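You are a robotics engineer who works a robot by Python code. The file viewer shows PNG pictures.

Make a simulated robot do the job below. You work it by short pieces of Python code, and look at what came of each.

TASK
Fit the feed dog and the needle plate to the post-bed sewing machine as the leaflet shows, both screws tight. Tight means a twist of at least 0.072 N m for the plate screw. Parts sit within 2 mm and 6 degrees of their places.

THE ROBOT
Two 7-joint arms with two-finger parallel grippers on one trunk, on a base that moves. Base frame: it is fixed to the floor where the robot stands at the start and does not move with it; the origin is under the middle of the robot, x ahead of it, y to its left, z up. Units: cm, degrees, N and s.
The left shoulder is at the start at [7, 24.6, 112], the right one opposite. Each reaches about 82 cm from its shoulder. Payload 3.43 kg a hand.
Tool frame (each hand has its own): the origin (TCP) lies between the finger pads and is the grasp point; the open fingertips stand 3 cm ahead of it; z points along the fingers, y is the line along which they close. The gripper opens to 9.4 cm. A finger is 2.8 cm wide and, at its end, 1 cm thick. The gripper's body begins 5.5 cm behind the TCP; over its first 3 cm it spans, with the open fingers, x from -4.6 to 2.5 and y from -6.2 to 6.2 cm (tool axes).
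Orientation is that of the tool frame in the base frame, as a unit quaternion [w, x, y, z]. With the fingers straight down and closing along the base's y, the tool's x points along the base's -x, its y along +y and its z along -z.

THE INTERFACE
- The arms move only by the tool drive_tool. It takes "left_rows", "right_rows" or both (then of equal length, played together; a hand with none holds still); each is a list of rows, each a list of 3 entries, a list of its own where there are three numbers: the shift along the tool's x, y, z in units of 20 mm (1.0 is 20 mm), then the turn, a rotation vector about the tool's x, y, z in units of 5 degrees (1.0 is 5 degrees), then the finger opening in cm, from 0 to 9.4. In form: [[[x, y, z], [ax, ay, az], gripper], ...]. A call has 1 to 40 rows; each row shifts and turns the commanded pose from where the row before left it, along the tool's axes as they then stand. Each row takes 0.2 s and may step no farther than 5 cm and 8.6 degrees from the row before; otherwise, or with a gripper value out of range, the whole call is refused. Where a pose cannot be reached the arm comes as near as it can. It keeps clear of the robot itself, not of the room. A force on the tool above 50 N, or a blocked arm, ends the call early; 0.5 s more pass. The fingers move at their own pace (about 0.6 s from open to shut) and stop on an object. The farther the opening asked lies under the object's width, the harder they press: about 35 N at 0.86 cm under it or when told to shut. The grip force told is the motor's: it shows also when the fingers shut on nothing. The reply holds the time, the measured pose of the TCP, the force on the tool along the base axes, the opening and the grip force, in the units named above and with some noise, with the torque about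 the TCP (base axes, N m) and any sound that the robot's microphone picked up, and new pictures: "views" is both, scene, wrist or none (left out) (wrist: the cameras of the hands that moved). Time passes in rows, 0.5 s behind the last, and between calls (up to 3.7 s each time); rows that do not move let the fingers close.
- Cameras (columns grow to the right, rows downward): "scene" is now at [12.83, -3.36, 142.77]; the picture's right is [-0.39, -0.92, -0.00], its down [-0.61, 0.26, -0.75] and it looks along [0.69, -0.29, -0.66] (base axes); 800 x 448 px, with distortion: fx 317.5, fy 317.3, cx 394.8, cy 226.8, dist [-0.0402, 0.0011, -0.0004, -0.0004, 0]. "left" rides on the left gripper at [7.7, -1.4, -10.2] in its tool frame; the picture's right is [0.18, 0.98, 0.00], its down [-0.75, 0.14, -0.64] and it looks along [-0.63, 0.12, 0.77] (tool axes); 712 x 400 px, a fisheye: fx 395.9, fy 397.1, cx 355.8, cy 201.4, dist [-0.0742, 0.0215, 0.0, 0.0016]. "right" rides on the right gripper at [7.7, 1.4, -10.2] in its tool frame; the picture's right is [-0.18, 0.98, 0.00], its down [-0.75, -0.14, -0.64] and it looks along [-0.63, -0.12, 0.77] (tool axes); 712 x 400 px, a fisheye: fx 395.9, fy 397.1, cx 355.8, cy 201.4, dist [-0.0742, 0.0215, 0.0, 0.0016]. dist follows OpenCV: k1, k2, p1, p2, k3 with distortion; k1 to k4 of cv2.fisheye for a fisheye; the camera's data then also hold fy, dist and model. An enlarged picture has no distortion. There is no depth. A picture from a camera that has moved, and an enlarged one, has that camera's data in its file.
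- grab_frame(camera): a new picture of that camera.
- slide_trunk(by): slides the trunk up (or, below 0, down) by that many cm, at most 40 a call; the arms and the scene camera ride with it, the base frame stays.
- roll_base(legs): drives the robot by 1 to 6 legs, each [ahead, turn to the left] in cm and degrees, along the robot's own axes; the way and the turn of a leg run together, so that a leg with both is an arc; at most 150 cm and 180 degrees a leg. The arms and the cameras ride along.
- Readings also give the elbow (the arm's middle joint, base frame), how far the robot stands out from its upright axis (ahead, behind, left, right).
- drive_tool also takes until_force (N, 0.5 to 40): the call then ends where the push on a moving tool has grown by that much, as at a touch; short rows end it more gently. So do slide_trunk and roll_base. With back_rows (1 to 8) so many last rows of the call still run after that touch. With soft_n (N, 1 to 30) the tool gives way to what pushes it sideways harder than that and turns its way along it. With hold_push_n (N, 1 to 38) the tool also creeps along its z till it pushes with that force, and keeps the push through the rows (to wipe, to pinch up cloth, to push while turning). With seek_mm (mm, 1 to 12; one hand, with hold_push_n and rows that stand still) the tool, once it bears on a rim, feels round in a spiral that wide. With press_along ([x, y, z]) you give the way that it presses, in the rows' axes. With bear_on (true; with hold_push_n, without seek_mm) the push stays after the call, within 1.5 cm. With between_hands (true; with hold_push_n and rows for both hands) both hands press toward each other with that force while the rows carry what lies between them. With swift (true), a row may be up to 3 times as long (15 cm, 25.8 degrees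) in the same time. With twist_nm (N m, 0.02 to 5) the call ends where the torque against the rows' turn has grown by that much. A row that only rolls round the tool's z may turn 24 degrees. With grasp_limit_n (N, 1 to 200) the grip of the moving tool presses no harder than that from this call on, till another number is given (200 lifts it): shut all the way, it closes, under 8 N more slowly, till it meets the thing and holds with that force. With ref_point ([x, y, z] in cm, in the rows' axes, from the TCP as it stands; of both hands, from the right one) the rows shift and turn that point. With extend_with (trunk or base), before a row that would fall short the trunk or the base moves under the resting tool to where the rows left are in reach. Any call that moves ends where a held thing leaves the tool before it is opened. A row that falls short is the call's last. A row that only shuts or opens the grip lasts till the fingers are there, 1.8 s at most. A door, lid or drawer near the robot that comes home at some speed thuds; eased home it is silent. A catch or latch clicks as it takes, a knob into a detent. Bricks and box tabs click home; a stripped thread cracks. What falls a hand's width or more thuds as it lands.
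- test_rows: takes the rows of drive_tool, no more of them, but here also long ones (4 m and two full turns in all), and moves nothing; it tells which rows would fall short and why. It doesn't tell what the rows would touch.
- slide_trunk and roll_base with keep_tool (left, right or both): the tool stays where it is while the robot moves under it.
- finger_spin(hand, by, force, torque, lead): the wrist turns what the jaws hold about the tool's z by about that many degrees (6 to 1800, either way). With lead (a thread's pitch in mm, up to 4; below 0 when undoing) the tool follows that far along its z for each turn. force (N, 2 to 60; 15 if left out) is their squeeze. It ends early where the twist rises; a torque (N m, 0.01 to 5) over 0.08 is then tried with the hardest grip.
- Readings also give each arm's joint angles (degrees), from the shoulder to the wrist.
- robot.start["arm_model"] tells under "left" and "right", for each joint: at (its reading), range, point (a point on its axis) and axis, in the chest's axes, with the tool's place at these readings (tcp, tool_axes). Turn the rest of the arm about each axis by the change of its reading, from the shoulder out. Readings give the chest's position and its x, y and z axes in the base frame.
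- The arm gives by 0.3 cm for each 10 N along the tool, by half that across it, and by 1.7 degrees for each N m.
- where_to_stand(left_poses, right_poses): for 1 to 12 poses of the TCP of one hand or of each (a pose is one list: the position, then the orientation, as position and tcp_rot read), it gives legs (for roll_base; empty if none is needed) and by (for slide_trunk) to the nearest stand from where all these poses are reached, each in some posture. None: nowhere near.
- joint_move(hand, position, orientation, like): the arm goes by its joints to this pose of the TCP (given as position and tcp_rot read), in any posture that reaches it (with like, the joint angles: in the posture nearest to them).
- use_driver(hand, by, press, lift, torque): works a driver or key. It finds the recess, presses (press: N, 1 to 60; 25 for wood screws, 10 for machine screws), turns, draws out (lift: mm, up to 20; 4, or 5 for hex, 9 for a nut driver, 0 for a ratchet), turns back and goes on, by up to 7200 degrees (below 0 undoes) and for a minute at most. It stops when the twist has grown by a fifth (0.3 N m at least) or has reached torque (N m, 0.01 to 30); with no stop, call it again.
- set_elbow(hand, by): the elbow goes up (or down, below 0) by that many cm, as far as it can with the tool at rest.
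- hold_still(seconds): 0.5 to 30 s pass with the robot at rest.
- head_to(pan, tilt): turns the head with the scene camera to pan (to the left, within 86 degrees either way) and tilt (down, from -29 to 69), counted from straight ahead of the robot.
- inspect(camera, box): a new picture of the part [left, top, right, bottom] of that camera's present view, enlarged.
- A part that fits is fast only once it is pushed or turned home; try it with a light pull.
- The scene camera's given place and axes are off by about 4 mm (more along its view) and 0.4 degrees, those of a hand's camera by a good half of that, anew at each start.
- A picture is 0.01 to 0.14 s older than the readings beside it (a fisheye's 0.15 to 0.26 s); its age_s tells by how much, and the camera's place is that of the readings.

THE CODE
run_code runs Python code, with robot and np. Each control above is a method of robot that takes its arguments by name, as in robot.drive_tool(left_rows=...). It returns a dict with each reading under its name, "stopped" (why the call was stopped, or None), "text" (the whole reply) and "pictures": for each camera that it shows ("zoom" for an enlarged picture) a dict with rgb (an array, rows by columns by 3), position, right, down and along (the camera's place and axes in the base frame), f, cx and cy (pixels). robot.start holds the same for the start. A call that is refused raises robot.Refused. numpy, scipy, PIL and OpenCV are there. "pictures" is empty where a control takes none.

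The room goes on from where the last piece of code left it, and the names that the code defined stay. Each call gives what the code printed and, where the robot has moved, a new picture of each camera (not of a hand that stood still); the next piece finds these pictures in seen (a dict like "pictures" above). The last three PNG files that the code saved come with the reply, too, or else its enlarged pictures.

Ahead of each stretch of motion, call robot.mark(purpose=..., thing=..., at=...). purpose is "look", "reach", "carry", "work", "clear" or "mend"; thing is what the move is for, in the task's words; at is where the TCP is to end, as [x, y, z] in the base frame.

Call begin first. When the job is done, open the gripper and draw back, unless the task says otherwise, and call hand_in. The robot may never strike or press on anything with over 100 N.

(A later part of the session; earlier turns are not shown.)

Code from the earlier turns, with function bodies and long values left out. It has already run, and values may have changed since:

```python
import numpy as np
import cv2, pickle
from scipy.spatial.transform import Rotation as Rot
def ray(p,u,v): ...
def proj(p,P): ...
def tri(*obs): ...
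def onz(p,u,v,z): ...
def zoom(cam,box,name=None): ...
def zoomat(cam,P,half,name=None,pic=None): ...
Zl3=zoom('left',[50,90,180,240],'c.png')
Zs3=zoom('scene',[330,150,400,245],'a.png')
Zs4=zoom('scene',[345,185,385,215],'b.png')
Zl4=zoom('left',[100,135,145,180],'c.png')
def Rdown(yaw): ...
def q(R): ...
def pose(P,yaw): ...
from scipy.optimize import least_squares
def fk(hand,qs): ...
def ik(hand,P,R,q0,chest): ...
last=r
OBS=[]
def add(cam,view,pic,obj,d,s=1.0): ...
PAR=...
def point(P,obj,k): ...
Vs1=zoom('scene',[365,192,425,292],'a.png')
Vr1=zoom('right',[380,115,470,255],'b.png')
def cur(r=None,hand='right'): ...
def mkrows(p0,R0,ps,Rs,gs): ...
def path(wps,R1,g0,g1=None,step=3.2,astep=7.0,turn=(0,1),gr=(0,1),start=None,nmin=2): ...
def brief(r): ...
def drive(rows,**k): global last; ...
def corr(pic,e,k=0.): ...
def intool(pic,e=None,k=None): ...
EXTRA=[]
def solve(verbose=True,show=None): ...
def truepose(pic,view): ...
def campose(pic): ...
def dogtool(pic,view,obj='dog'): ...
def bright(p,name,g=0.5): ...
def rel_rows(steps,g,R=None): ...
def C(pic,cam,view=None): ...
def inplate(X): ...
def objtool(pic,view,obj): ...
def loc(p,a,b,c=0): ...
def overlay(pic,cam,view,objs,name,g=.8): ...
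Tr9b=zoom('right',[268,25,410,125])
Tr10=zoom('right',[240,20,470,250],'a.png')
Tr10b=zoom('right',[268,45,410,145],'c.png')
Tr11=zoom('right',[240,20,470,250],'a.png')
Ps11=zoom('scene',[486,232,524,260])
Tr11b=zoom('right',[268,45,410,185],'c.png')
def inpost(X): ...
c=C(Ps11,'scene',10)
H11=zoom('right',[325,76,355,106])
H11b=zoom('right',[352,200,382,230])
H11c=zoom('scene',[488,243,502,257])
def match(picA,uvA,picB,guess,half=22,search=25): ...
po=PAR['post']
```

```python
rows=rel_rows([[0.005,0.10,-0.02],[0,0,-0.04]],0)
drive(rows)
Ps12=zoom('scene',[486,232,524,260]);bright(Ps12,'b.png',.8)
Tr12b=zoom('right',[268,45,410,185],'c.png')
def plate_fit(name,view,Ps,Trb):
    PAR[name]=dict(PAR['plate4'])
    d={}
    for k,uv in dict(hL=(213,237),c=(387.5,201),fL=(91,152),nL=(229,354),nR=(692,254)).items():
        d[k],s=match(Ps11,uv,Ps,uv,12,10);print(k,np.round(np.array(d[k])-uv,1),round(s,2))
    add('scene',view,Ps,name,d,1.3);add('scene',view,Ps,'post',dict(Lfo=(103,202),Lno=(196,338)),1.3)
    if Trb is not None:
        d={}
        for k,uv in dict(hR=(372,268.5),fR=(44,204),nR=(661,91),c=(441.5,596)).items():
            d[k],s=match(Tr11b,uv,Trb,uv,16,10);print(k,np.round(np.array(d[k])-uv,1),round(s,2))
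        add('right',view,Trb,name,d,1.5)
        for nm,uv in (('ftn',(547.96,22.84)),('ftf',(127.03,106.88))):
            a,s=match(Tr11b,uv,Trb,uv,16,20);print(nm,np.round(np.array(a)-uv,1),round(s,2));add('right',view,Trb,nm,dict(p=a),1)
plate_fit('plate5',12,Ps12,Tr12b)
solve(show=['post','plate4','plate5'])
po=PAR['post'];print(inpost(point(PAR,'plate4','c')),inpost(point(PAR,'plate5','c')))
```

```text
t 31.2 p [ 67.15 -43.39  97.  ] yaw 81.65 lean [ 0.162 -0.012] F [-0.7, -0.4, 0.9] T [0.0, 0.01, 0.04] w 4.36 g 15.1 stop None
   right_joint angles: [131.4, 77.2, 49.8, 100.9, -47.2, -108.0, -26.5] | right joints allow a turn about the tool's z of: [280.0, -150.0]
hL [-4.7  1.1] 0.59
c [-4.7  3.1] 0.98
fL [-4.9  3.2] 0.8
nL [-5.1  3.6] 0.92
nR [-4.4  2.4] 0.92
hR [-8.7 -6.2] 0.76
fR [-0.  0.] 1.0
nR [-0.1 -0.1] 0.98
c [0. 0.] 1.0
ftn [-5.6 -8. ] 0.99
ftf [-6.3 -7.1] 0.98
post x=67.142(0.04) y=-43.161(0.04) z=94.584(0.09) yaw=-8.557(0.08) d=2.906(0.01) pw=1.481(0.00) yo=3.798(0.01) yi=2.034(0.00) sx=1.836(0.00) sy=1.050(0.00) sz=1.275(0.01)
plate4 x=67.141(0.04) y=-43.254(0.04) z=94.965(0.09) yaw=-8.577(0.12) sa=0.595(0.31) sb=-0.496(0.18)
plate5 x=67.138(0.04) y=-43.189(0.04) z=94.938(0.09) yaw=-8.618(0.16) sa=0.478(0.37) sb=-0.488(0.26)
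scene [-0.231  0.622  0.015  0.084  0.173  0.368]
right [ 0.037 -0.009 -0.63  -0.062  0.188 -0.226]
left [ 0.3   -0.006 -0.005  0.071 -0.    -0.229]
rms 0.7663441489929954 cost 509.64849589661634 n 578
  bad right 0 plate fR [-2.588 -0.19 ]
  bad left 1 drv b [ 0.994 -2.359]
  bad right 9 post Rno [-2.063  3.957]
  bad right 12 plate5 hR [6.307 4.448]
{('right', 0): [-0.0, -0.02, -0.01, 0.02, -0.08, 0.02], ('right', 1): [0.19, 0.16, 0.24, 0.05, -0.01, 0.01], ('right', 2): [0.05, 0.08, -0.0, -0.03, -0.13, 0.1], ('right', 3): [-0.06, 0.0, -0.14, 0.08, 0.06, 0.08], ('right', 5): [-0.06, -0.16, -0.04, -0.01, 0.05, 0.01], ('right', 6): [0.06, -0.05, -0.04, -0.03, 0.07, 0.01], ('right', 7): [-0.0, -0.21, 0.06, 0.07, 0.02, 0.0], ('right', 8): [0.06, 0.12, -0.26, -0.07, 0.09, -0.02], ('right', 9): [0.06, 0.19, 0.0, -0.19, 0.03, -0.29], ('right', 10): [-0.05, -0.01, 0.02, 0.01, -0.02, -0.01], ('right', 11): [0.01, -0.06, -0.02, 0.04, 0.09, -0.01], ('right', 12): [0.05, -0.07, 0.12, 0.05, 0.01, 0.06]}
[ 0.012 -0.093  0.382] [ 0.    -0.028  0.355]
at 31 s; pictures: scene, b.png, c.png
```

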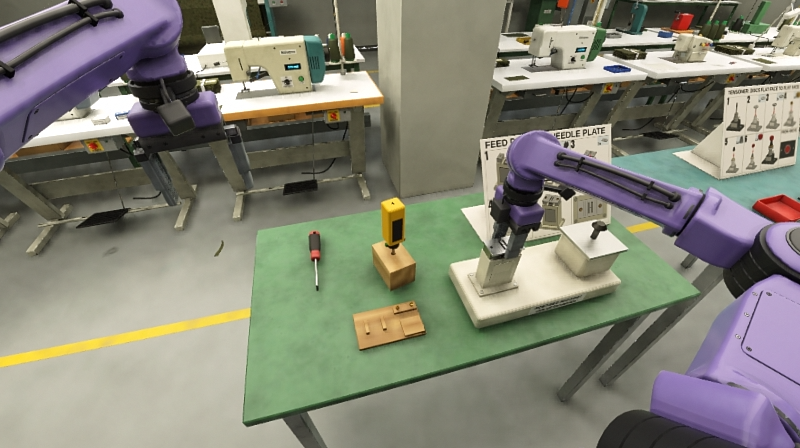

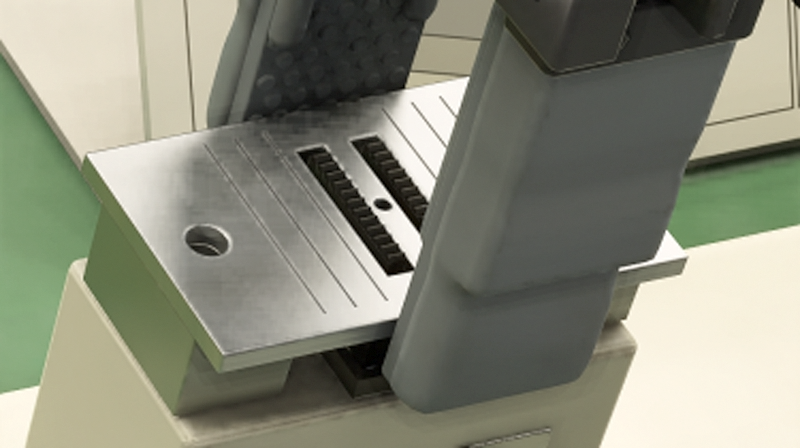

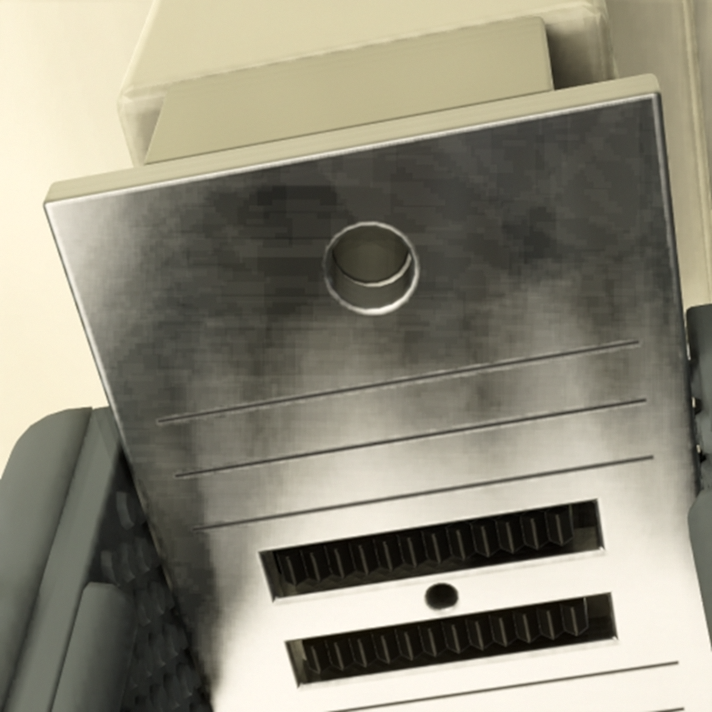

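```python
OBS[:]=[o for o in OBS if not (o[2] is Tr12b and o[4]=='hR')]
_point=point
def point(P,obj,k):
    if obj=='pad':
        p=P['pad'];d=P['drv']
        q_=dict(x=d['x'],y=d['y'],z=0,yaw=p['yaw'])
        return loc(q_,-p['a'],p['b']*(1 if k[1]=='L' else -1),p['z'+k[0]])
    return _point(P,obj,k)
PAR['pad']=dict(yaw=5,a=1.8,b=1.2,zt=97,zb=90)
add('scene',0,Zs4,'pad',dict(bL=(382,166),bR=(503,131)),2)
add('scene',0,Zs3,'pad',dict(tL=(386,123),tR=(429,112),bL=(394,217),bR=(434,206)))
add('left',0,Zl4,'pad',dict(bL=(249,399),bR=(89,382)),2)
add('left',0,Zl3,'pad',dict(bL=(410,373),bR=(338,366),tL=(303,475),tR=(222,469)))
add('right',1,Vr1,'pad',dict(bL=(433,463),bR=(319,484),tL=(486,670),tR=(356,691)),1.3)
add('scene',1,Vs1,'pad',dict(tL=(386,132),tR=(432,117),bL=(387,227),bR=(431,211)))
solve(show=['drv','pad','scr','post'])
dv=PAR['drv'];pd=PAR['pad']
def indrv(X): return Rot.from_euler('z',-pd['yaw'],degrees=True).apply(X-np.array([dv['x'],dv['y'],0]))
c=C(Vr1,'right',1)
for uv in ((285,480),(462,450)): print('body side',indrv(onz(c,*uv,pd['zb']-0.6)))
X,e=tri((C(Zs4,'scene',0),316,213),(C(Zl4,'left',0),397,425));print('green',indrv(X),e)
X,e=tri((C(Zs4,'scene',0),551,141),(C(Vr1,'right',1),243,483));print('red',indrv(X),e)
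Vs12=zoom('scene',[378,232,408,260],'a.png')
Vl12=zoom('left',[88,5,128,45],'b.png')
```

```text
post x=67.141(0.04) y=-43.157(0.04) z=94.584(0.09) yaw=-8.546(0.08) d=2.906(0.01) pw=1.481(0.00) yo=3.798(0.01) yi=2.034(0.00) sx=1.836(0.00) sy=1.050(0.00) sz=1.273(0.01)
scr xl=71.314(0.04) yl=-20.329(0.04) xr=70.820(0.04) yr=-23.697(0.04) z=80.169(0.09)
drv x=83.028(0.05) y=-24.393(0.04) zt=100.590(0.10) zb=84.942(0.10)
pad yaw=4.233(0.41) a=2.078(0.03) b=1.296(0.01) zt=97.520(0.09) zb=91.154(0.10)
scene [-0.248  0.684  0.038  0.129  0.185  0.349]
right [ 0.039 -0.007 -0.632 -0.055  0.183 -0.237]
left [ 0.27  -0.002 -0.013  0.075  0.021 -0.214]
rms 0.7195997970531535 cost 486.1707796917857 n 611
  bad right 0 plate fR [-2.64  -0.205]
  bad right 9 post Rno [-1.988  3.918]
{('right', 0): [-0.0, -0.02, -0.01, 0.02, -0.08, 0.02], ('right', 1): [0.21, 0.16, 0.24, 0.06, -0.03, 0.01], ('right', 2): [0.05, 0.07, -0.0, -0.03, -0.13, 0.1], ('right', 3): [-0.06, -0.0, -0.14, 0.08, 0.06, 0.08], ('right', 5): [-0.06, -0.16, -0.04, -0.01, 0.06, 0.01], ('right', 6): [0.06, -0.05, -0.04, -0.03, 0.07, 0.01], ('right', 7): [-0.0, -0.21, 0.05, 0.07, 0.02, -0.0], ('right', 8): [0.06, 0.11, -0.26, -0.07, 0.09, -0.02], ('right', 9): [0.06, 0.19, 0.0, -0.18, 0.03, -0.29], ('right', 10): [-0.05, -0.01, 0.02, 0.01, -0.02, -0.02], ('right', 11): [0.01, -0.06, -0.02, 0.05, 0.09, -0.01], ('right', 12): [0.05, -0.06, 0.11, 0.05, 0.03, 0.07]}
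body side [-1.838 -2.028 90.554]
body side [-1.736  2.025 90.554]
green [-0.189  2.038 89.042] [0.0, 0.0]
red [-0.837 -2.989 89.429] [0.131, 0.131]
at 31 s; pictures: a.png, b.png
```

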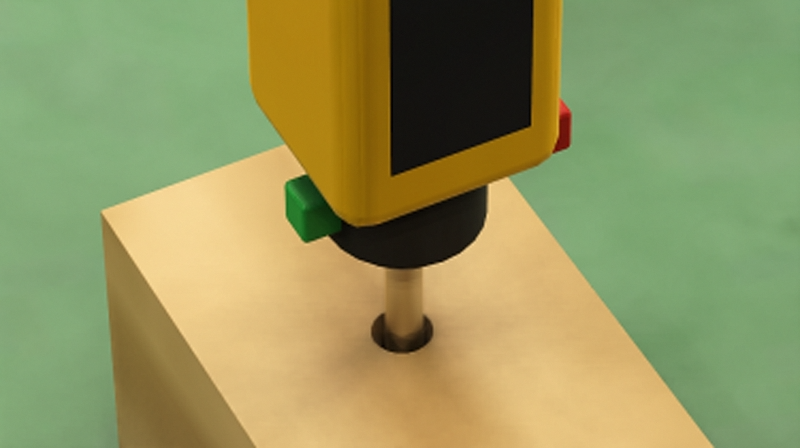

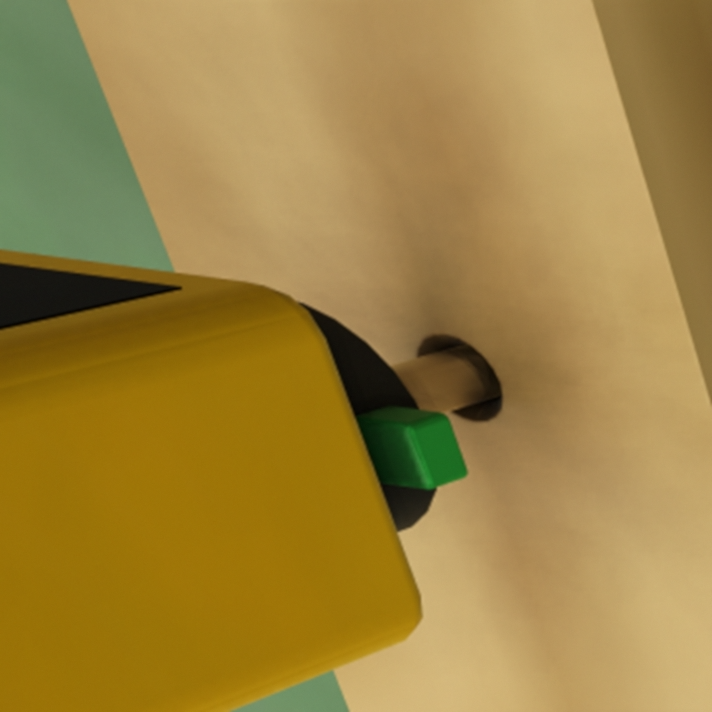

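```python
robot.mark(purpose='clear',thing='needle plate',at=[67.15,-43.4,99.5])
drive(rel_rows([[0,0,0],[0,0,0],[0,0,0.8],[0,0,1.7]],[4.9,5.4,5.8,6.2]))
Tr13=zoom('right',[265,15,445,215],'a.png')
Ps13=zoom('scene',[486,232,524,260]);bright(Ps13,'b.png',.8)
```

```text
t 32.7 p [ 67.15 -43.43  99.49] yaw 81.65 lean [0.087 0.075] F [0.0, -0.3, -0.1] T [-0.01, 0.0, 0.0] w 6.17 g 0.1 stop None
   right_joint angles: [134.2, 76.5, 50.2, 100.1, -43.6, -112.1, -24.7] | right joints allow a turn about the tool's z of: [280.0, -150.0]
at 33 s; pictures: scene, right, a.png, b.png
```

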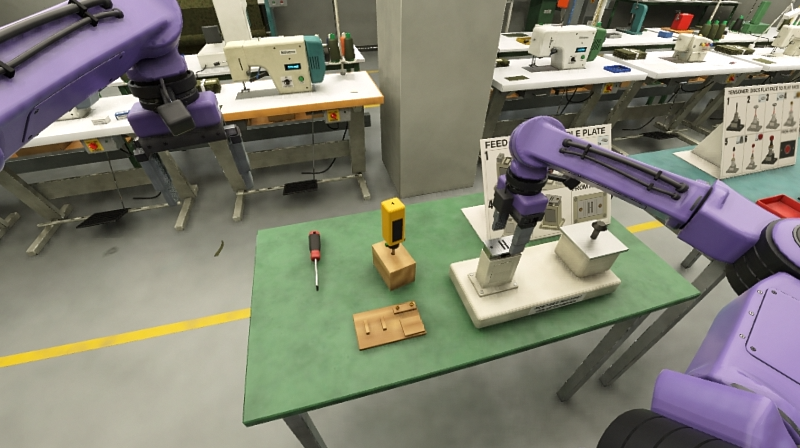

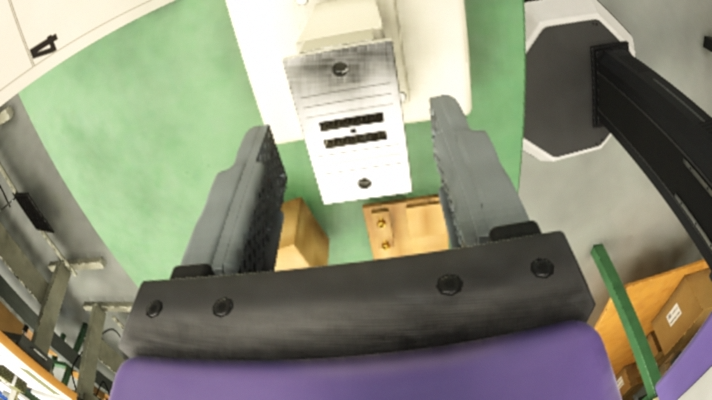

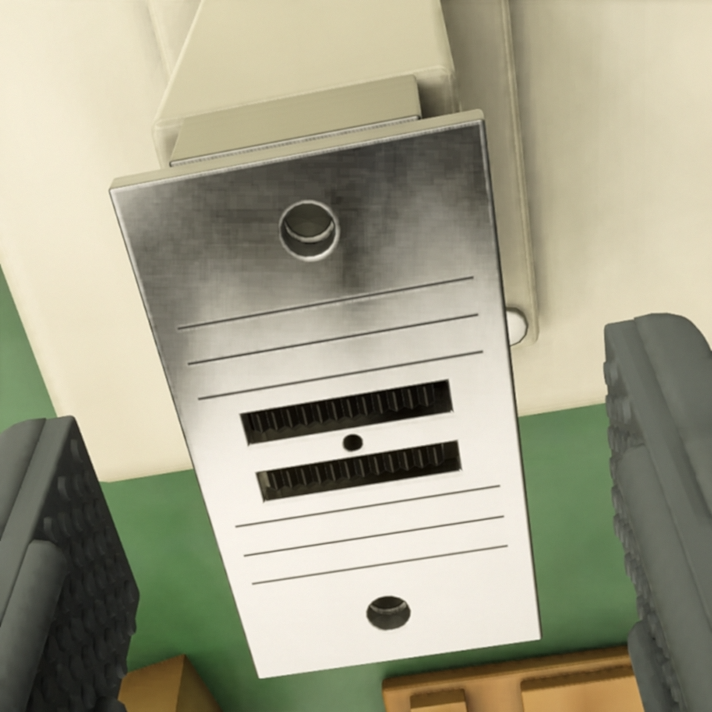

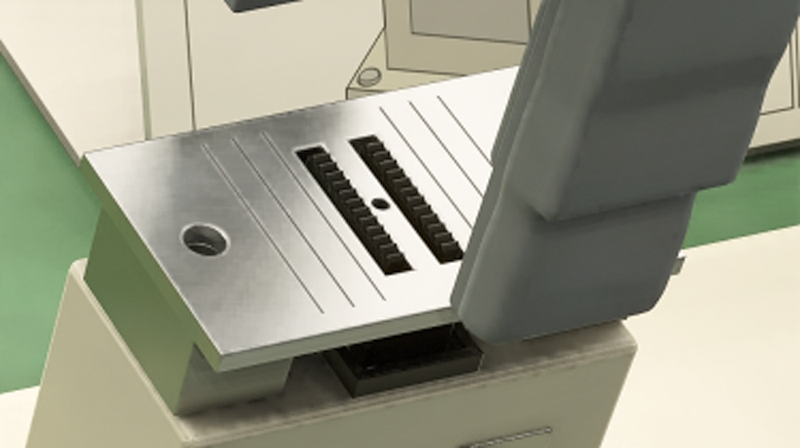

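```python
PAR['plate6']=dict(PAR['plate5'])
add('right',13,Tr13,'plate6',dict(hR=(309.5,230.5),hL=(388.5,613),c=(352.5,442),fR=(109,189),nR=(484,119),nL=(541,639),fL=(259,678)))
add('right',13,Tr13,'post',dict(Rfo=(171,163),Rno=(420,117)))
add('scene',13,Ps13,'plate6',dict(hL=(206,240),c=(380,204),fL=(84,154),nL=(222,356),nR=(686,256)),1.3)
add('scene',13,Ps13,'post',dict(snL=(358,377),snR=(483,351)),1.3)
solve(show=['post','plate5','plate6'])
po=PAR['post'];print([inpost(point(PAR,'plate6',k)) for k in ('hL','c','hR')])
H13=zoom('right',[325,35,400,85]);bright(H13,'a.png',.6)
```

```text
post x=67.152(0.03) y=-43.150(0.04) z=94.599(0.09) yaw=-8.536(0.08) d=2.906(0.01) pw=1.480(0.00) yo=3.798(0.01) yi=2.034(0.00) sx=1.835(0.00) sy=1.049(0.00) sz=1.272(0.01)
plate5 x=67.138(0.04) y=-43.168(0.04) z=94.967(0.09) yaw=-8.654(0.16) sa=0.697(0.37) sb=-0.599(0.26)
plate6 x=67.157(0.04) y=-43.119(0.04) z=94.965(0.09) yaw=-8.537(0.13) sa=0.184(0.30) sb=-0.318(0.20)
scene [-0.247  0.664  0.04   0.123  0.174  0.343]
right [ 0.039 -0.008 -0.627 -0.049  0.191 -0.251]
left [ 0.282  0.01  -0.021  0.073  0.022 -0.22 ]
rms 0.7111040256781102 cost 505.64233578376593 n 637
  bad right 0 plate fR [-2.665 -0.177]
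  bad right 9 post Rno [-2.077  4.047]
{('right', 0): [-0.0, -0.01, -0.01, 0.01, -0.08, 0.02], ('right', 1): [0.21, 0.17, 0.23, 0.05, -0.03, 0.02], ('right', 2): [0.06, 0.09, -0.01, -0.04, -0.14, 0.11], ('right', 3): [-0.06, 0.01, -0.15, 0.07, 0.06, 0.08], ('right', 5): [-0.07, -0.15, -0.05, -0.02, 0.05, 0.01], ('right', 6): [0.06, -0.03, -0.05, -0.04, 0.06, 0.01], ('right', 7): [-0.01, -0.2, 0.05, 0.06, 0.02, 0.0], ('right', 8): [0.05, 0.12, -0.27, -0.08, 0.09, -0.01], ('right', 9): [0.05, 0.21, -0.01, -0.19, 0.03, -0.29], ('right', 10): [-0.06, 0.01, 0.01, 0.0, -0.02, -0.02], ('right', 11): [0.0, -0.04, -0.03, 0.05, 0.08, -0.01], ('right', 12): [0.04, -0.05, 0.09, 0.04, 0.02, 0.06], ('right', 13): [0.09, -0.19, 0.12, 0.11, 0.05, -0.02]}
[array([-0.   ,  2.928,  0.349]), array([-0.   ,  0.031,  0.365]), array([-0.   , -2.865,  0.381])]
at 33 s; pictures: a.png
```

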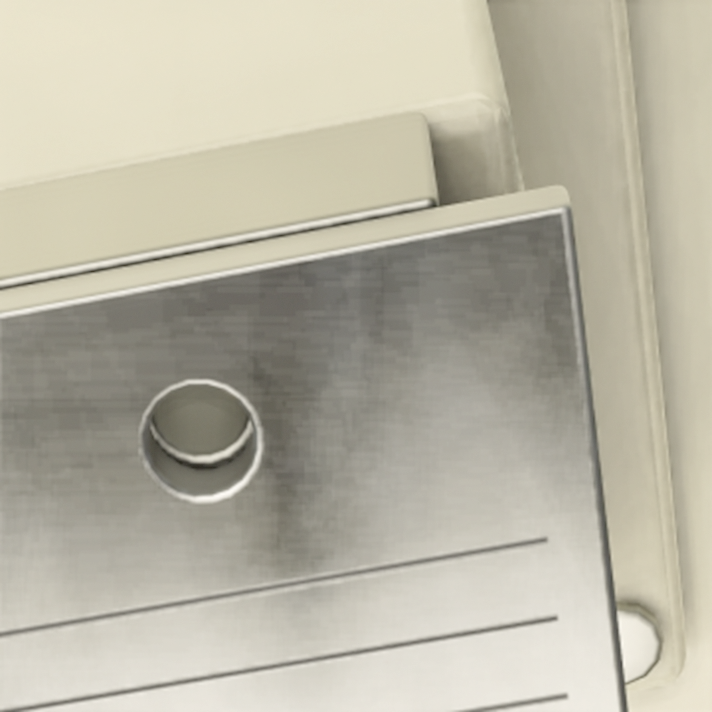

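```python
dv=PAR['drv'];pd=PAR['pad'];tgt=np.array([dv['x'],dv['y'],97.0])
p0=np.array([67.13,-43.38,99.5])
rows=path([[70,-39,104.5],[79,-28,107.5],[tgt[0]-.1,tgt[1]-.1,104.5],tgt],Rdown(pd['yaw']),6.2,7.0,turn=(0,.72),gr=(0,.4),start=(p0,cur()[1]),step=3.0,astep=8)
print(len(rows),robot.test_rows(right_rows=rows)['text'])
p,R=p0.copy(),cur()[1]
for rw in rows:
    p=p+R.apply(np.array(rw[0])*2);R=R*Rot.from_rotvec(np.radians(np.array(rw[1])*5));y=R.apply([0,1,0]);print(p,round(np.degrees(np.arctan2(-y[0],y[1]))))
```

```text
18 every row is in reach
[ 67.482 -42.788 100.4  ] 78
[ 67.974 -41.994 101.545] 74
[ 68.618 -41.004 102.804] 69
[ 69.425 -39.818 103.965] 63
[ 70.411 -38.425 104.782] 57
[ 71.629 -36.772 105.501] 50
[ 73.059 -34.905 106.177] 43
[ 74.642 -32.922 106.76 ] 35
[ 76.306 -30.94  107.2  ] 28
[ 77.966 -29.082 107.452] 20
[ 79.613 -27.404 107.405] 13
[ 81.59  -25.637 106.38 ] 6
[ 82.859 -24.555 104.889] 4
[ 82.978 -24.447 103.388] 4
[ 83.012 -24.413 101.678] 4
[ 83.031 -24.394  99.929] 4
[ 83.039 -24.386  98.319] 4
[ 83.041 -24.384  97.   ] 4
at 33 s; pictures: scene
```

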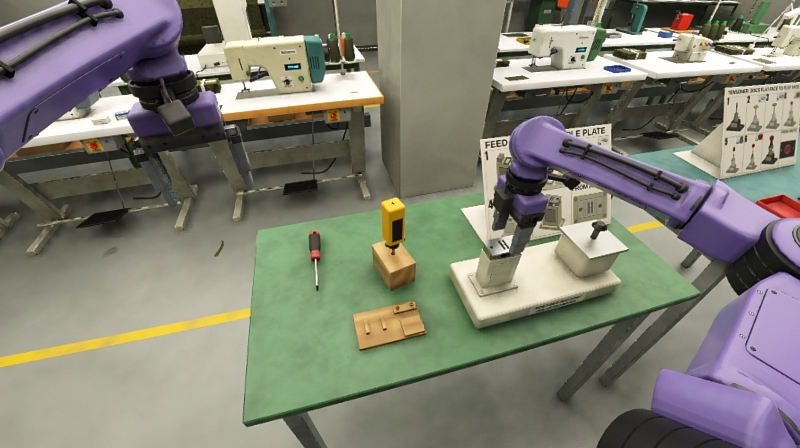

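```python
robot.mark(purpose='reach',thing='electric driver',at=tgt.tolist())
drive(rows)
Vr14=zoom('right',[250,20,470,270],'a.png')
Vs14=zoom('scene',[365,192,425,292],'b.png')
Ps14=zoom('scene',[486,232,524,260],'c.png')
```

```text
t 36.9 p [ 83.12 -24.37  96.84] yaw 4.13 lean [-0.106 -0.233] F [0.1, 0.4, 0.4] T [-0.02, 0.01, 0.01] w 7.08 g 0.1 stop None
   right_joint angles: [118.2, 24.6, 43.4, 63.5, -24.7, -89.4, 45.1] | right joints allow a turn about the tool's z of: [160.0, -240.0]
at 37 s; pictures: scene, right, a.png, b.png, c.png
```

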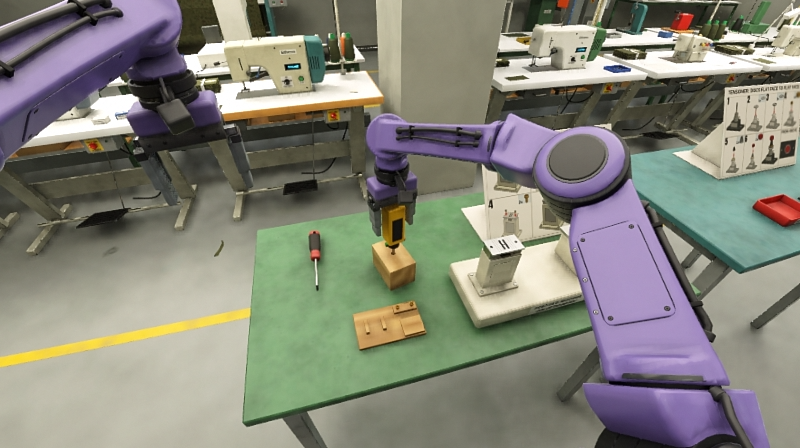

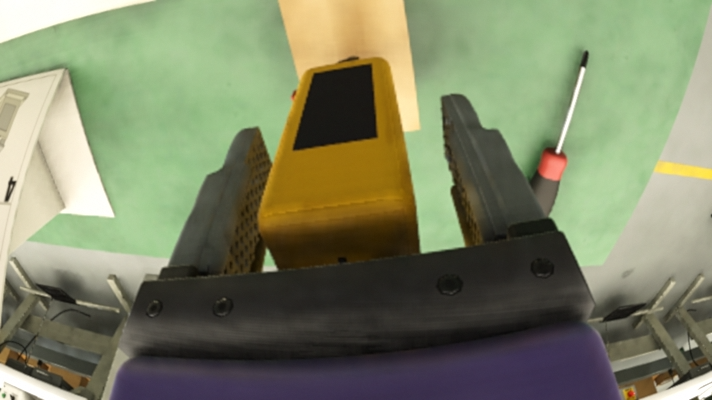

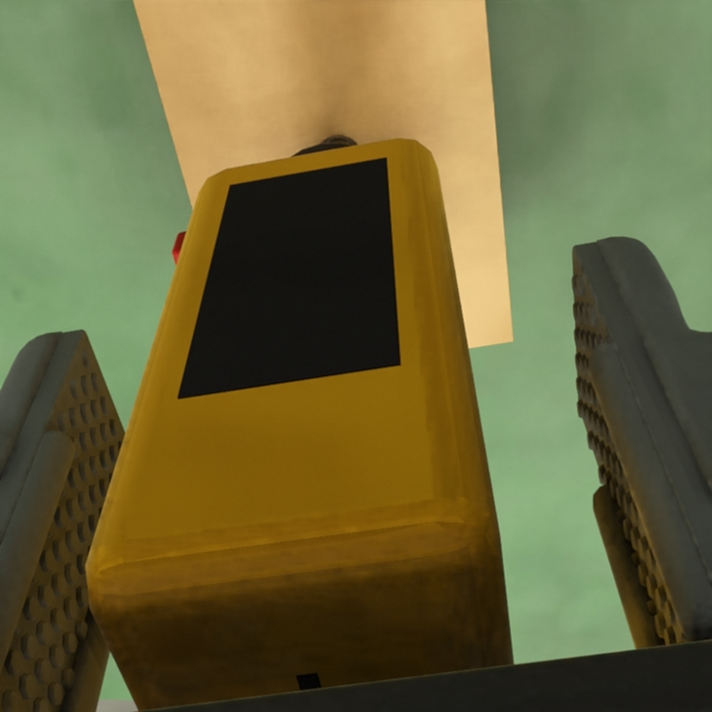

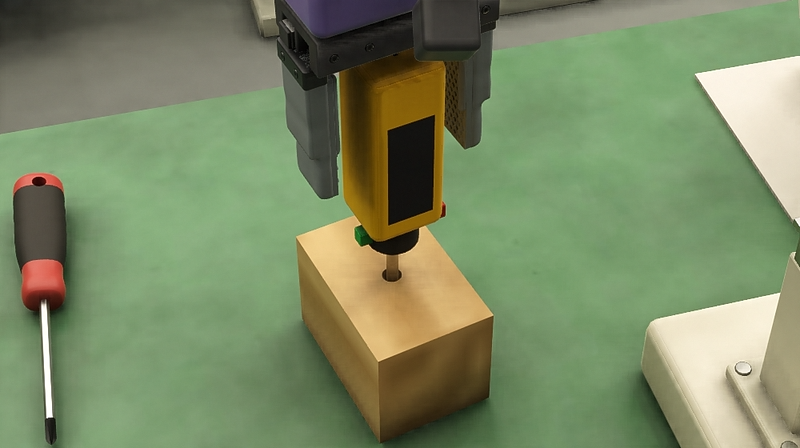

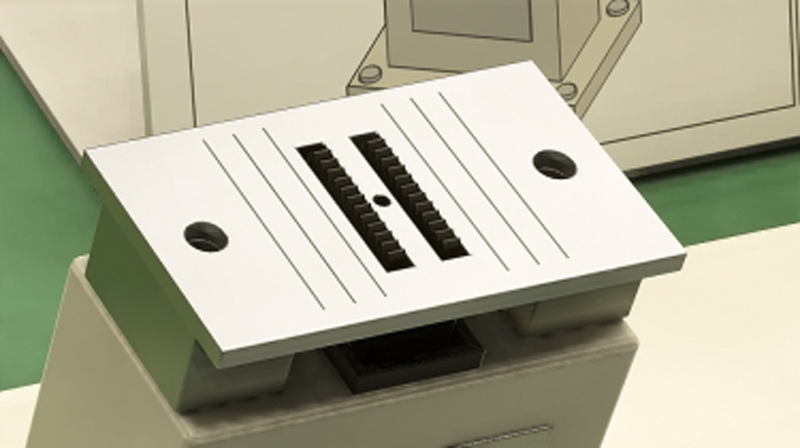

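```python
add('right',14,Vr14,'pad',dict(bL=(387,158),bR=(230,185),tL=(401,365),tR=(178,399)))
add('scene',14,Vs14,'pad',dict(tL=(388,130),tR=(435,114),bL=(389,224),bR=(433,209)))
add('scene',14,Vs14,'drv',dict(b=(392,274)))
add('scene',14,Ps14,'plate6',dict(hL=(207,237),hR=(555,164),c=(382,201),fL=(85,150),nL=(223,353),nR=(687,252),fR=(531,60)),1.3)
solve(show=['drv','pad','plate6','post'])
pt,Rt=truepose(Vr14,14);dv=PAR['drv'];y=Rt.apply([0,1,0])
print(pt,np.degrees(np.arctan2(-y[0],y[1])),np.degrees(Rt.apply([0,0,1])[:2]),Rt.inv().apply(np.array([dv['x'],dv['y'],pt[2]])-pt))
```

```text
post x=67.150(0.03) y=-43.144(0.04) z=94.591(0.08) yaw=-8.526(0.08) d=2.905(0.01) pw=1.480(0.00) yo=3.798(0.01) yi=2.034(0.00) sx=1.835(0.00) sy=1.049(0.00) sz=1.272(0.01)
drv x=83.045(0.05) y=-24.390(0.04) zt=100.582(0.09) zb=84.927(0.10)
pad yaw=4.057(0.26) a=2.093(0.03) b=1.291(0.01) zt=97.523(0.09) zb=91.153(0.09)
plate6 x=67.155(0.03) y=-43.113(0.04) z=94.955(0.09) yaw=-8.548(0.11) sa=0.245(0.23) sb=-0.431(0.15)
scene [-0.259  0.679  0.05   0.122  0.183  0.329]
right [ 0.052 -0.006 -0.617 -0.038  0.155 -0.282]
left [ 0.269  0.007 -0.015  0.08   0.033 -0.215]
rms 0.7027848305125209 cost 515.9734418673551 n 669
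  bad right 0 plate fR [-2.671 -0.168]
  bad right 9 post Rno [-2.079  4.04 ]
{('right', 0): [0.01, -0.01, -0.01, 0.0, -0.07, 0.02], ('right', 1): [0.21, 0.17, 0.23, 0.05, -0.02, 0.04], ('right', 2): [0.05, 0.08, -0.01, -0.04, -0.12, 0.13], ('right', 3): [-0.07, 0.0, -0.15, 0.08, 0.07, 0.09], ('right', 5): [-0.07, -0.15, -0.05, -0.02, 0.06, 0.01], ('right', 6): [0.06, -0.03, -0.05, -0.04, 0.07, 0.01], ('right', 7): [-0.01, -0.2, 0.05, 0.06, 0.02, 0.0], ('right', 8): [0.05, 0.11, -0.26, -0.07, 0.09, -0.01], ('right', 9): [0.05, 0.21, -0.01, -0.19, 0.03, -0.29], ('right', 10): [-0.06, 0.01, 0.01, 0.0, -0.02, -0.01], ('right', 11): [0.0, -0.04, -0.03, 0.06, 0.09, -0.01], ('right', 12): [0.04, -0.05, 0.09, 0.04, 0.02, 0.06], ('right', 13): [0.09, -0.19, 0.13, 0.12, 0.05, -0.02], ('right', 14): [0.01, 0.05, -0.01, -0.02, -0.08, -0.08]}
[ 83.099 -24.245  96.794] 4.125399361473595 [-0.143 -0.231] [ 0.065 -0.141  0.001]
at 37 s; pictures: none, as the robot has not moved
```

```python
drive([[[0.03,-0.07,0],[0,0,0],5.0],[[0,0,0],[0,0,0],0.0],[[0,0,0],[0,0,0],0.0]],grasp_limit_n=200)
if 3.6<last['right_width']<4.3:
    robot.mark(purpose='carry',thing='electric driver',at=[83.0,-24.4,104.0])
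    drive(rel_rows([[0,0,.5],[0,0,1.2],[0,0,1.7],[0,0,1.7],[0,0,1.3],[0,0,.7]],0))
    Vr15=zoom('right',[300,10,400,110],'a.png')
    Vs15=zoom('scene',[378,222,408,262],'b.png')
    Vl15=zoom('left',[65,0,135,70],'c.png')
```

```text
t 37.8 p [ 83.17 -24.44  96.98] yaw 4.13 lean [-0.008  0.229] F [-0.2, 0.2, 0.1] T [0.1, -0.03, 0.02] w 4.62 g 35.0 stop None
   right_mean force: [-0.13, 0.92, 0.55] | right_joint angles: [118.1, 25.0, 43.5, 63.6, -24.7, -89.1, 44.7] | right joints allow a turn about the tool's z of: [160.0, -240.0]
at 38 s; pictures: scene, right
```

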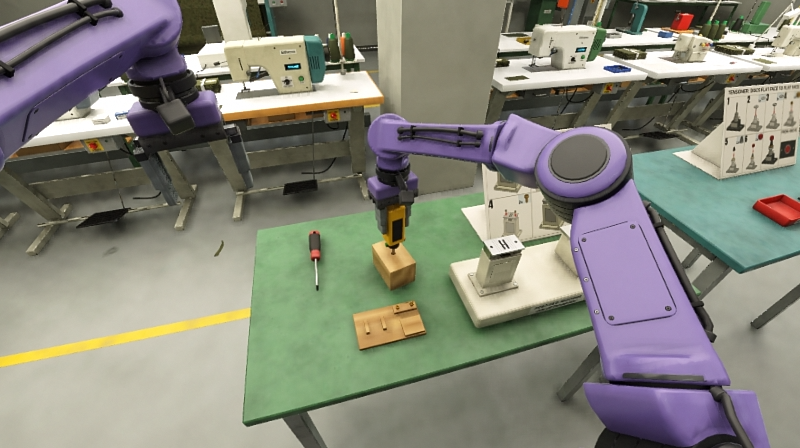

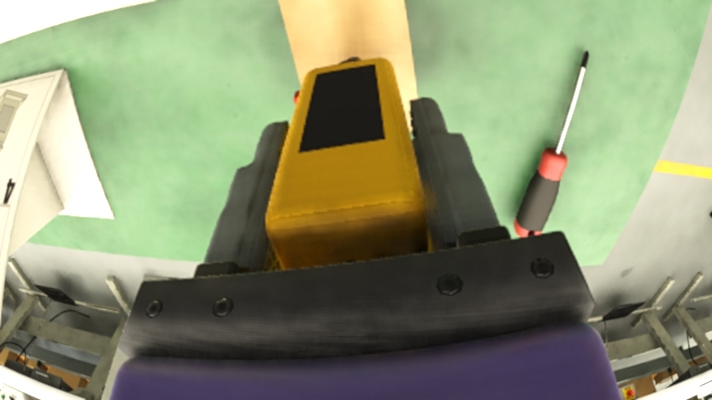

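```python
Vr15=zoom('right',[240,40,470,280]);bright(Vr15,'a.png',.6)
Vs15=zoom('scene',[375,195,415,250]);bright(Vs15,'b.png',.7)
Vl15=zoom('left',[0,0,135,100],'c.png')
```

```text
at 38 s; pictures: a.png, b.png, c.png
```

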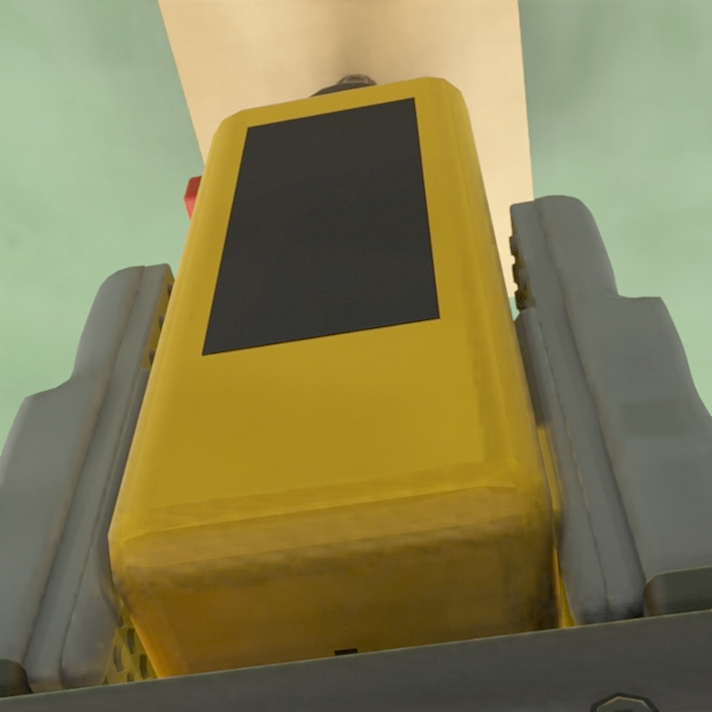

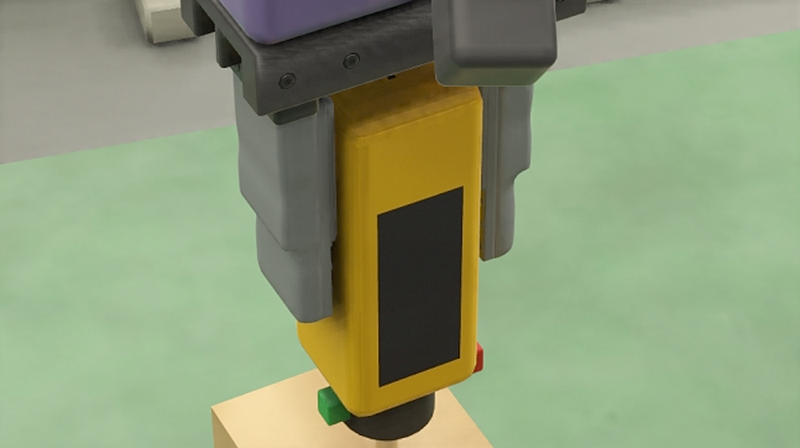

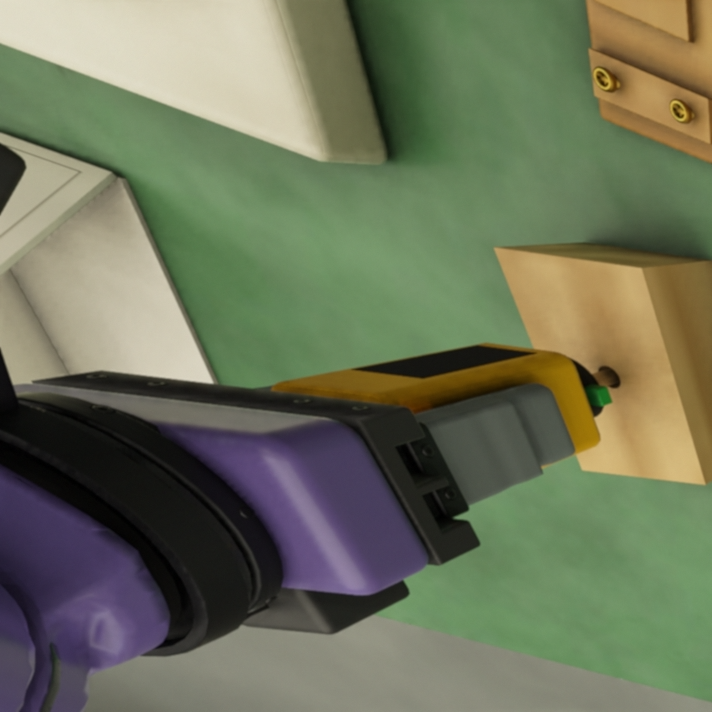

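```python
robot.mark(purpose='carry',thing='electric driver',at=[83.0,-24.4,104.0])
drive(rel_rows([[0,0,.5],[0,0,1.2],[0,0,1.7],[0,0,1.7],[0,0,1.3],[0,0,.7]],0))
Vr16=zoom('right',[315,15,385,85],'a.png')
Vs16=zoom('scene',[380,222,408,258],'b.png')
Vl16=zoom('left',[65,0,135,70],'c.png')
```

```text
t 39.7 p [ 83.34 -24.43 103.85] yaw 4.13 lean [-0.45  -0.246] F [-0.9, -0.2, -3.0] T [-0.01, 0.01, -0.02] w 4.62 g 35.4 stop None
   right_joint angles: [122.8, 23.5, 45.5, 59.1, -18.2, -100.6, 47.9] | right joints allow a turn about the tool's z of: [150.0, -260.0]
at 40 s; pictures: scene, right, a.png, b.png, c.png
```

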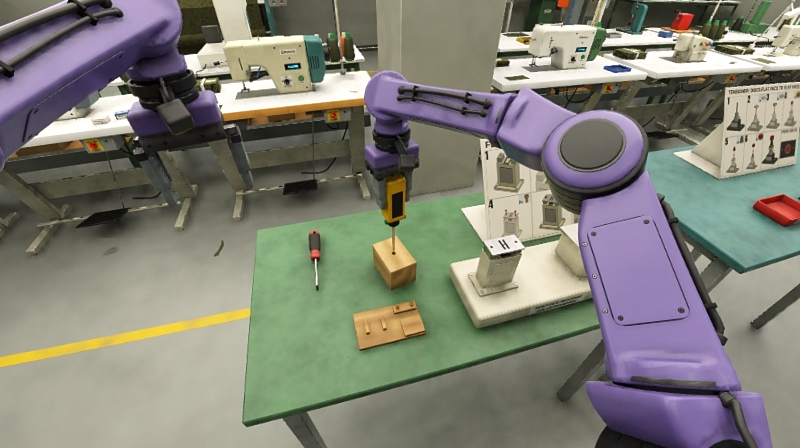

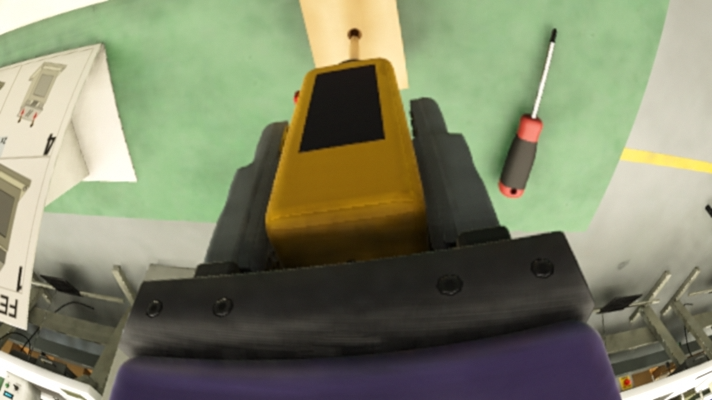

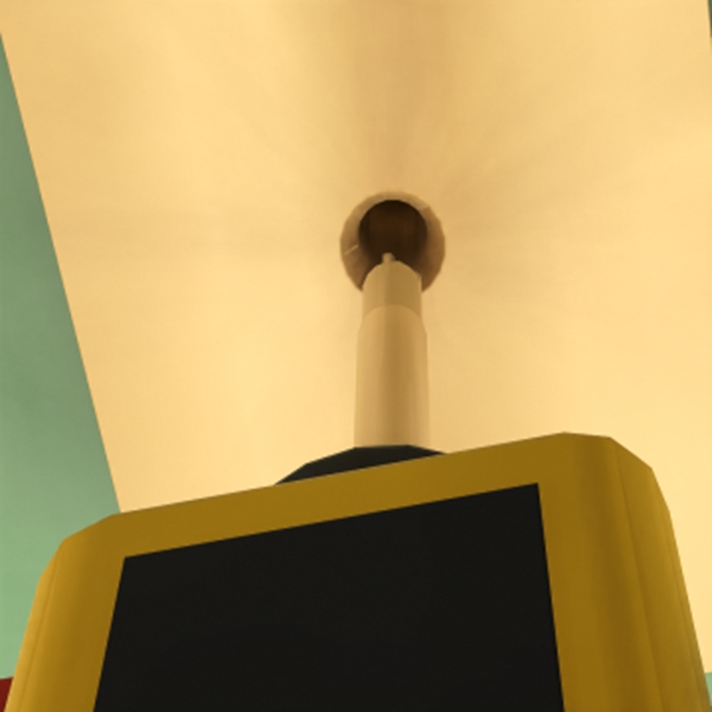

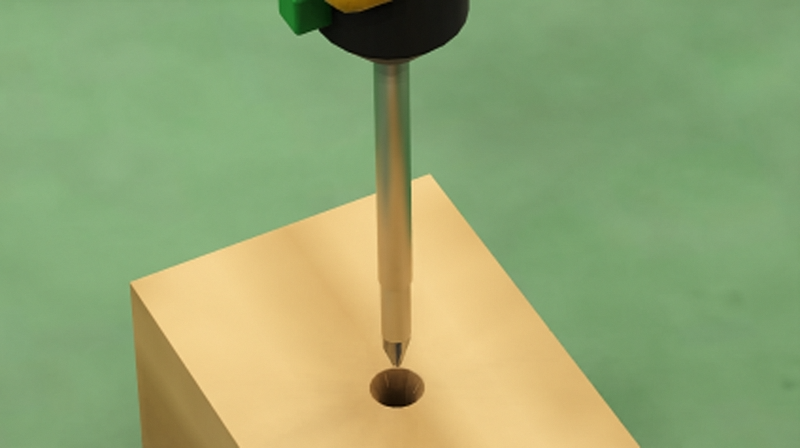

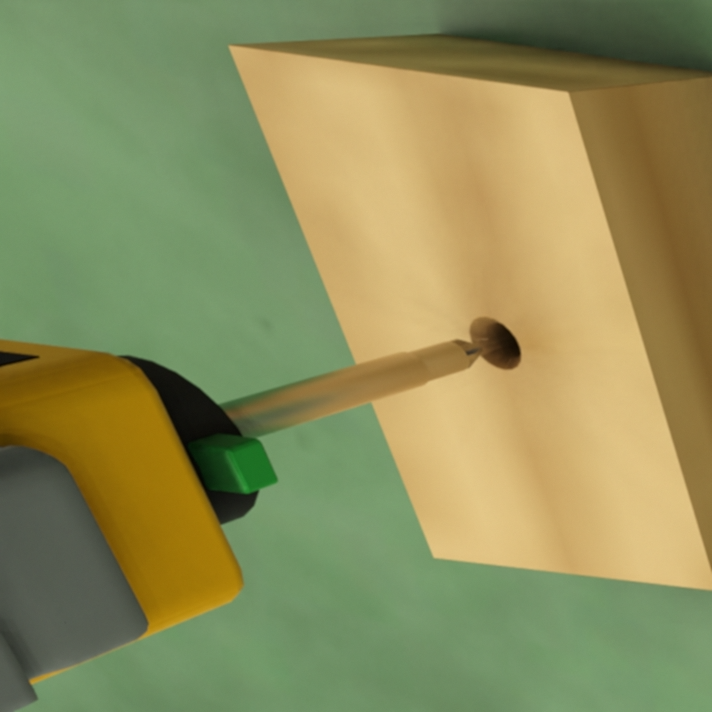

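```python
PAR['tip16']=dict(X=83.05,Y=-24.4,Z=85.5)
add('right',16,Vr16,'tip16',dict(p=(389,256)),2);add('scene',16,Vs16,'tip16',dict(p=(396,366)),1.5);add('left',16,Vl16,'tip16',dict(p=(481,349)),2)
add('right',16,Vr16,'drv',dict(b=(392,243)),2);add('scene',16,Vs16,'drv',dict(b=(397,388)),1.5);add('left',16,Vl16,'drv',dict(b=(495,343)),2)
solve(show=['drv','tip16','scr','post'])
pt,Rt=truepose(Vr16,16);T=point(PAR,'tip16','p');TIP=Rt.inv().apply(T-pt)
print(pt,np.degrees(Rt.apply([0,0,1])[:2]),TIP)
# driver's axis in the tool, from its pad
ct=intool(Vr15);pd=PAR['pad']
def fpad(x):
    R=Rot.from_rotvec(x[3:]);o=[]
    for (b,z),uv in (((1,pd['zb']),(414,97)),((-1,pd['zb']),(248,127)),((1,pd['zt']),(440,318)),((-1,pd['zt']),(202,355))):
        o+=list(proj(ct,x[:3]+R.apply([pd['a'],b*pd['b'],96.9-z]))[0]-uv)
    return o
s=least_squares(fpad,np.zeros(6));print(s.x[:3],np.degrees(s.x[3:]),s.fun)
```

```text
post x=67.133(0.03) y=-43.167(0.03) z=94.618(0.08) yaw=-8.562(0.08) d=2.906(0.01) pw=1.480(0.00) yo=3.798(0.01) yi=2.034(0.00) sx=1.835(0.00) sy=1.050(0.00) sz=1.272(0.01)
scr xl=71.319(0.04) yl=-20.345(0.04) xr=70.823(0.04) yr=-23.714(0.03) z=80.186(0.09)
drv x=83.049(0.05) y=-24.427(0.04) zt=100.608(0.09) zb=84.949(0.10)
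tip16 X=83.048(0.06) Y=-24.449(0.04) Z=85.526(0.12)
scene [-0.242  0.641  0.031  0.111  0.187  0.357]
right [ 0.056 -0.    -0.65  -0.029  0.154 -0.239]
left [ 0.237 -0.007 -0.083  0.132 -0.049 -0.184]
rms 0.7020636632978371 cost 543.2300114100677 n 678
  bad right 0 plate fR [-2.657 -0.169]
  bad right 9 post Rno [-2.114  4.061]
{('right', 0): [-0.0, -0.01, -0.01, -0.0, -0.09, 0.02], ('right', 1): [0.19, 0.19, 0.24, 0.05, -0.04, 0.03], ('right', 2): [0.03, 0.09, -0.0, -0.05, -0.14, 0.11], ('right', 3): [-0.08, 0.01, -0.14, 0.07, 0.06, 0.08], ('right', 5): [-0.07, -0.15, -0.05, -0.02, 0.06, 0.01], ('right', 6): [0.06, -0.04, -0.05, -0.04, 0.07, 0.01], ('right', 7): [-0.01, -0.2, 0.04, 0.06, 0.02, 0.0], ('right', 8): [0.04, 0.11, -0.26, -0.08, 0.08, -0.01], ('right', 9): [0.06, 0.2, -0.02, -0.2, 0.04, -0.29], ('right', 10): [-0.06, 0.0, 0.0, 0.01, -0.02, -0.01], ('right', 11): [0.01, -0.04, -0.04, 0.05, 0.08, -0.01], ('right', 12): [0.04, -0.05, 0.09, 0.04, 0.03, 0.06], ('right', 13): [0.09, -0.2, 0.12, 0.12, 0.05, -0.02], ('right', 14): [-0.02, 0.06, -0.0, -0.03, -0.1, -0.08], ('right', 16): [0.17, -0.03, -0.02, 0.03, 0.13, 0.06]}
[ 83.117 -24.377 103.884] [-0.291 -0.135] [-0.022 -0.03  18.357]
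[ 0.038  0.055 -0.155] [ 0.191 -0.038  0.061] [ 0.52   0.028 -0.519  0.022 -0.229 -0.049  0.228  0.015]
at 40 s; pictures: none, as the robot has not moved
```

```python
RD=Rdown(4.1);sp=point(PAR,'scr','r');tgt=sp+[0,0,0.7]-RD.apply(TIP)
p0=np.array([83.14,-24.41,103.95]);R0=Rot.concatenate([cur()[1],Rt,RD]).mean()
rows=path([[81.5,-24.3,105.3],[76,-24,105.3],[71.6,-23.75,102.5],tgt],RD,0,0,start=(p0,R0),step=2.4)
print(len(rows),tgt)
robot.mark(purpose='reach',thing='plate screw',at=tgt.tolist())
drive(rows)
Vr17=zoom('right',[325,10,385,70],'a.png')
Vs17=zoom('scene',[398,290,426,314],'b.png')
Vl17=zoom('left',[100,0,160,40],'c.png')
```

```text
10 [ 70.799 -23.686  99.243]
t 42.3 p [ 70.9  -23.72  99.13] yaw 4.13 lean [-0.45  -0.246] F [-0.7, -0.6, -3.9] T [-0.01, 0.0, -0.01] w 4.62 g 34.9 stop None
   right_joint angles: [137.7, 40.6, 39.2, 101.3, -33.0, -84.9, 59.7] | right joints allow a turn about the tool's z of: [170.0, -280.0]
at 42 s; pictures: scene, right, a.png, b.png, c.png
```

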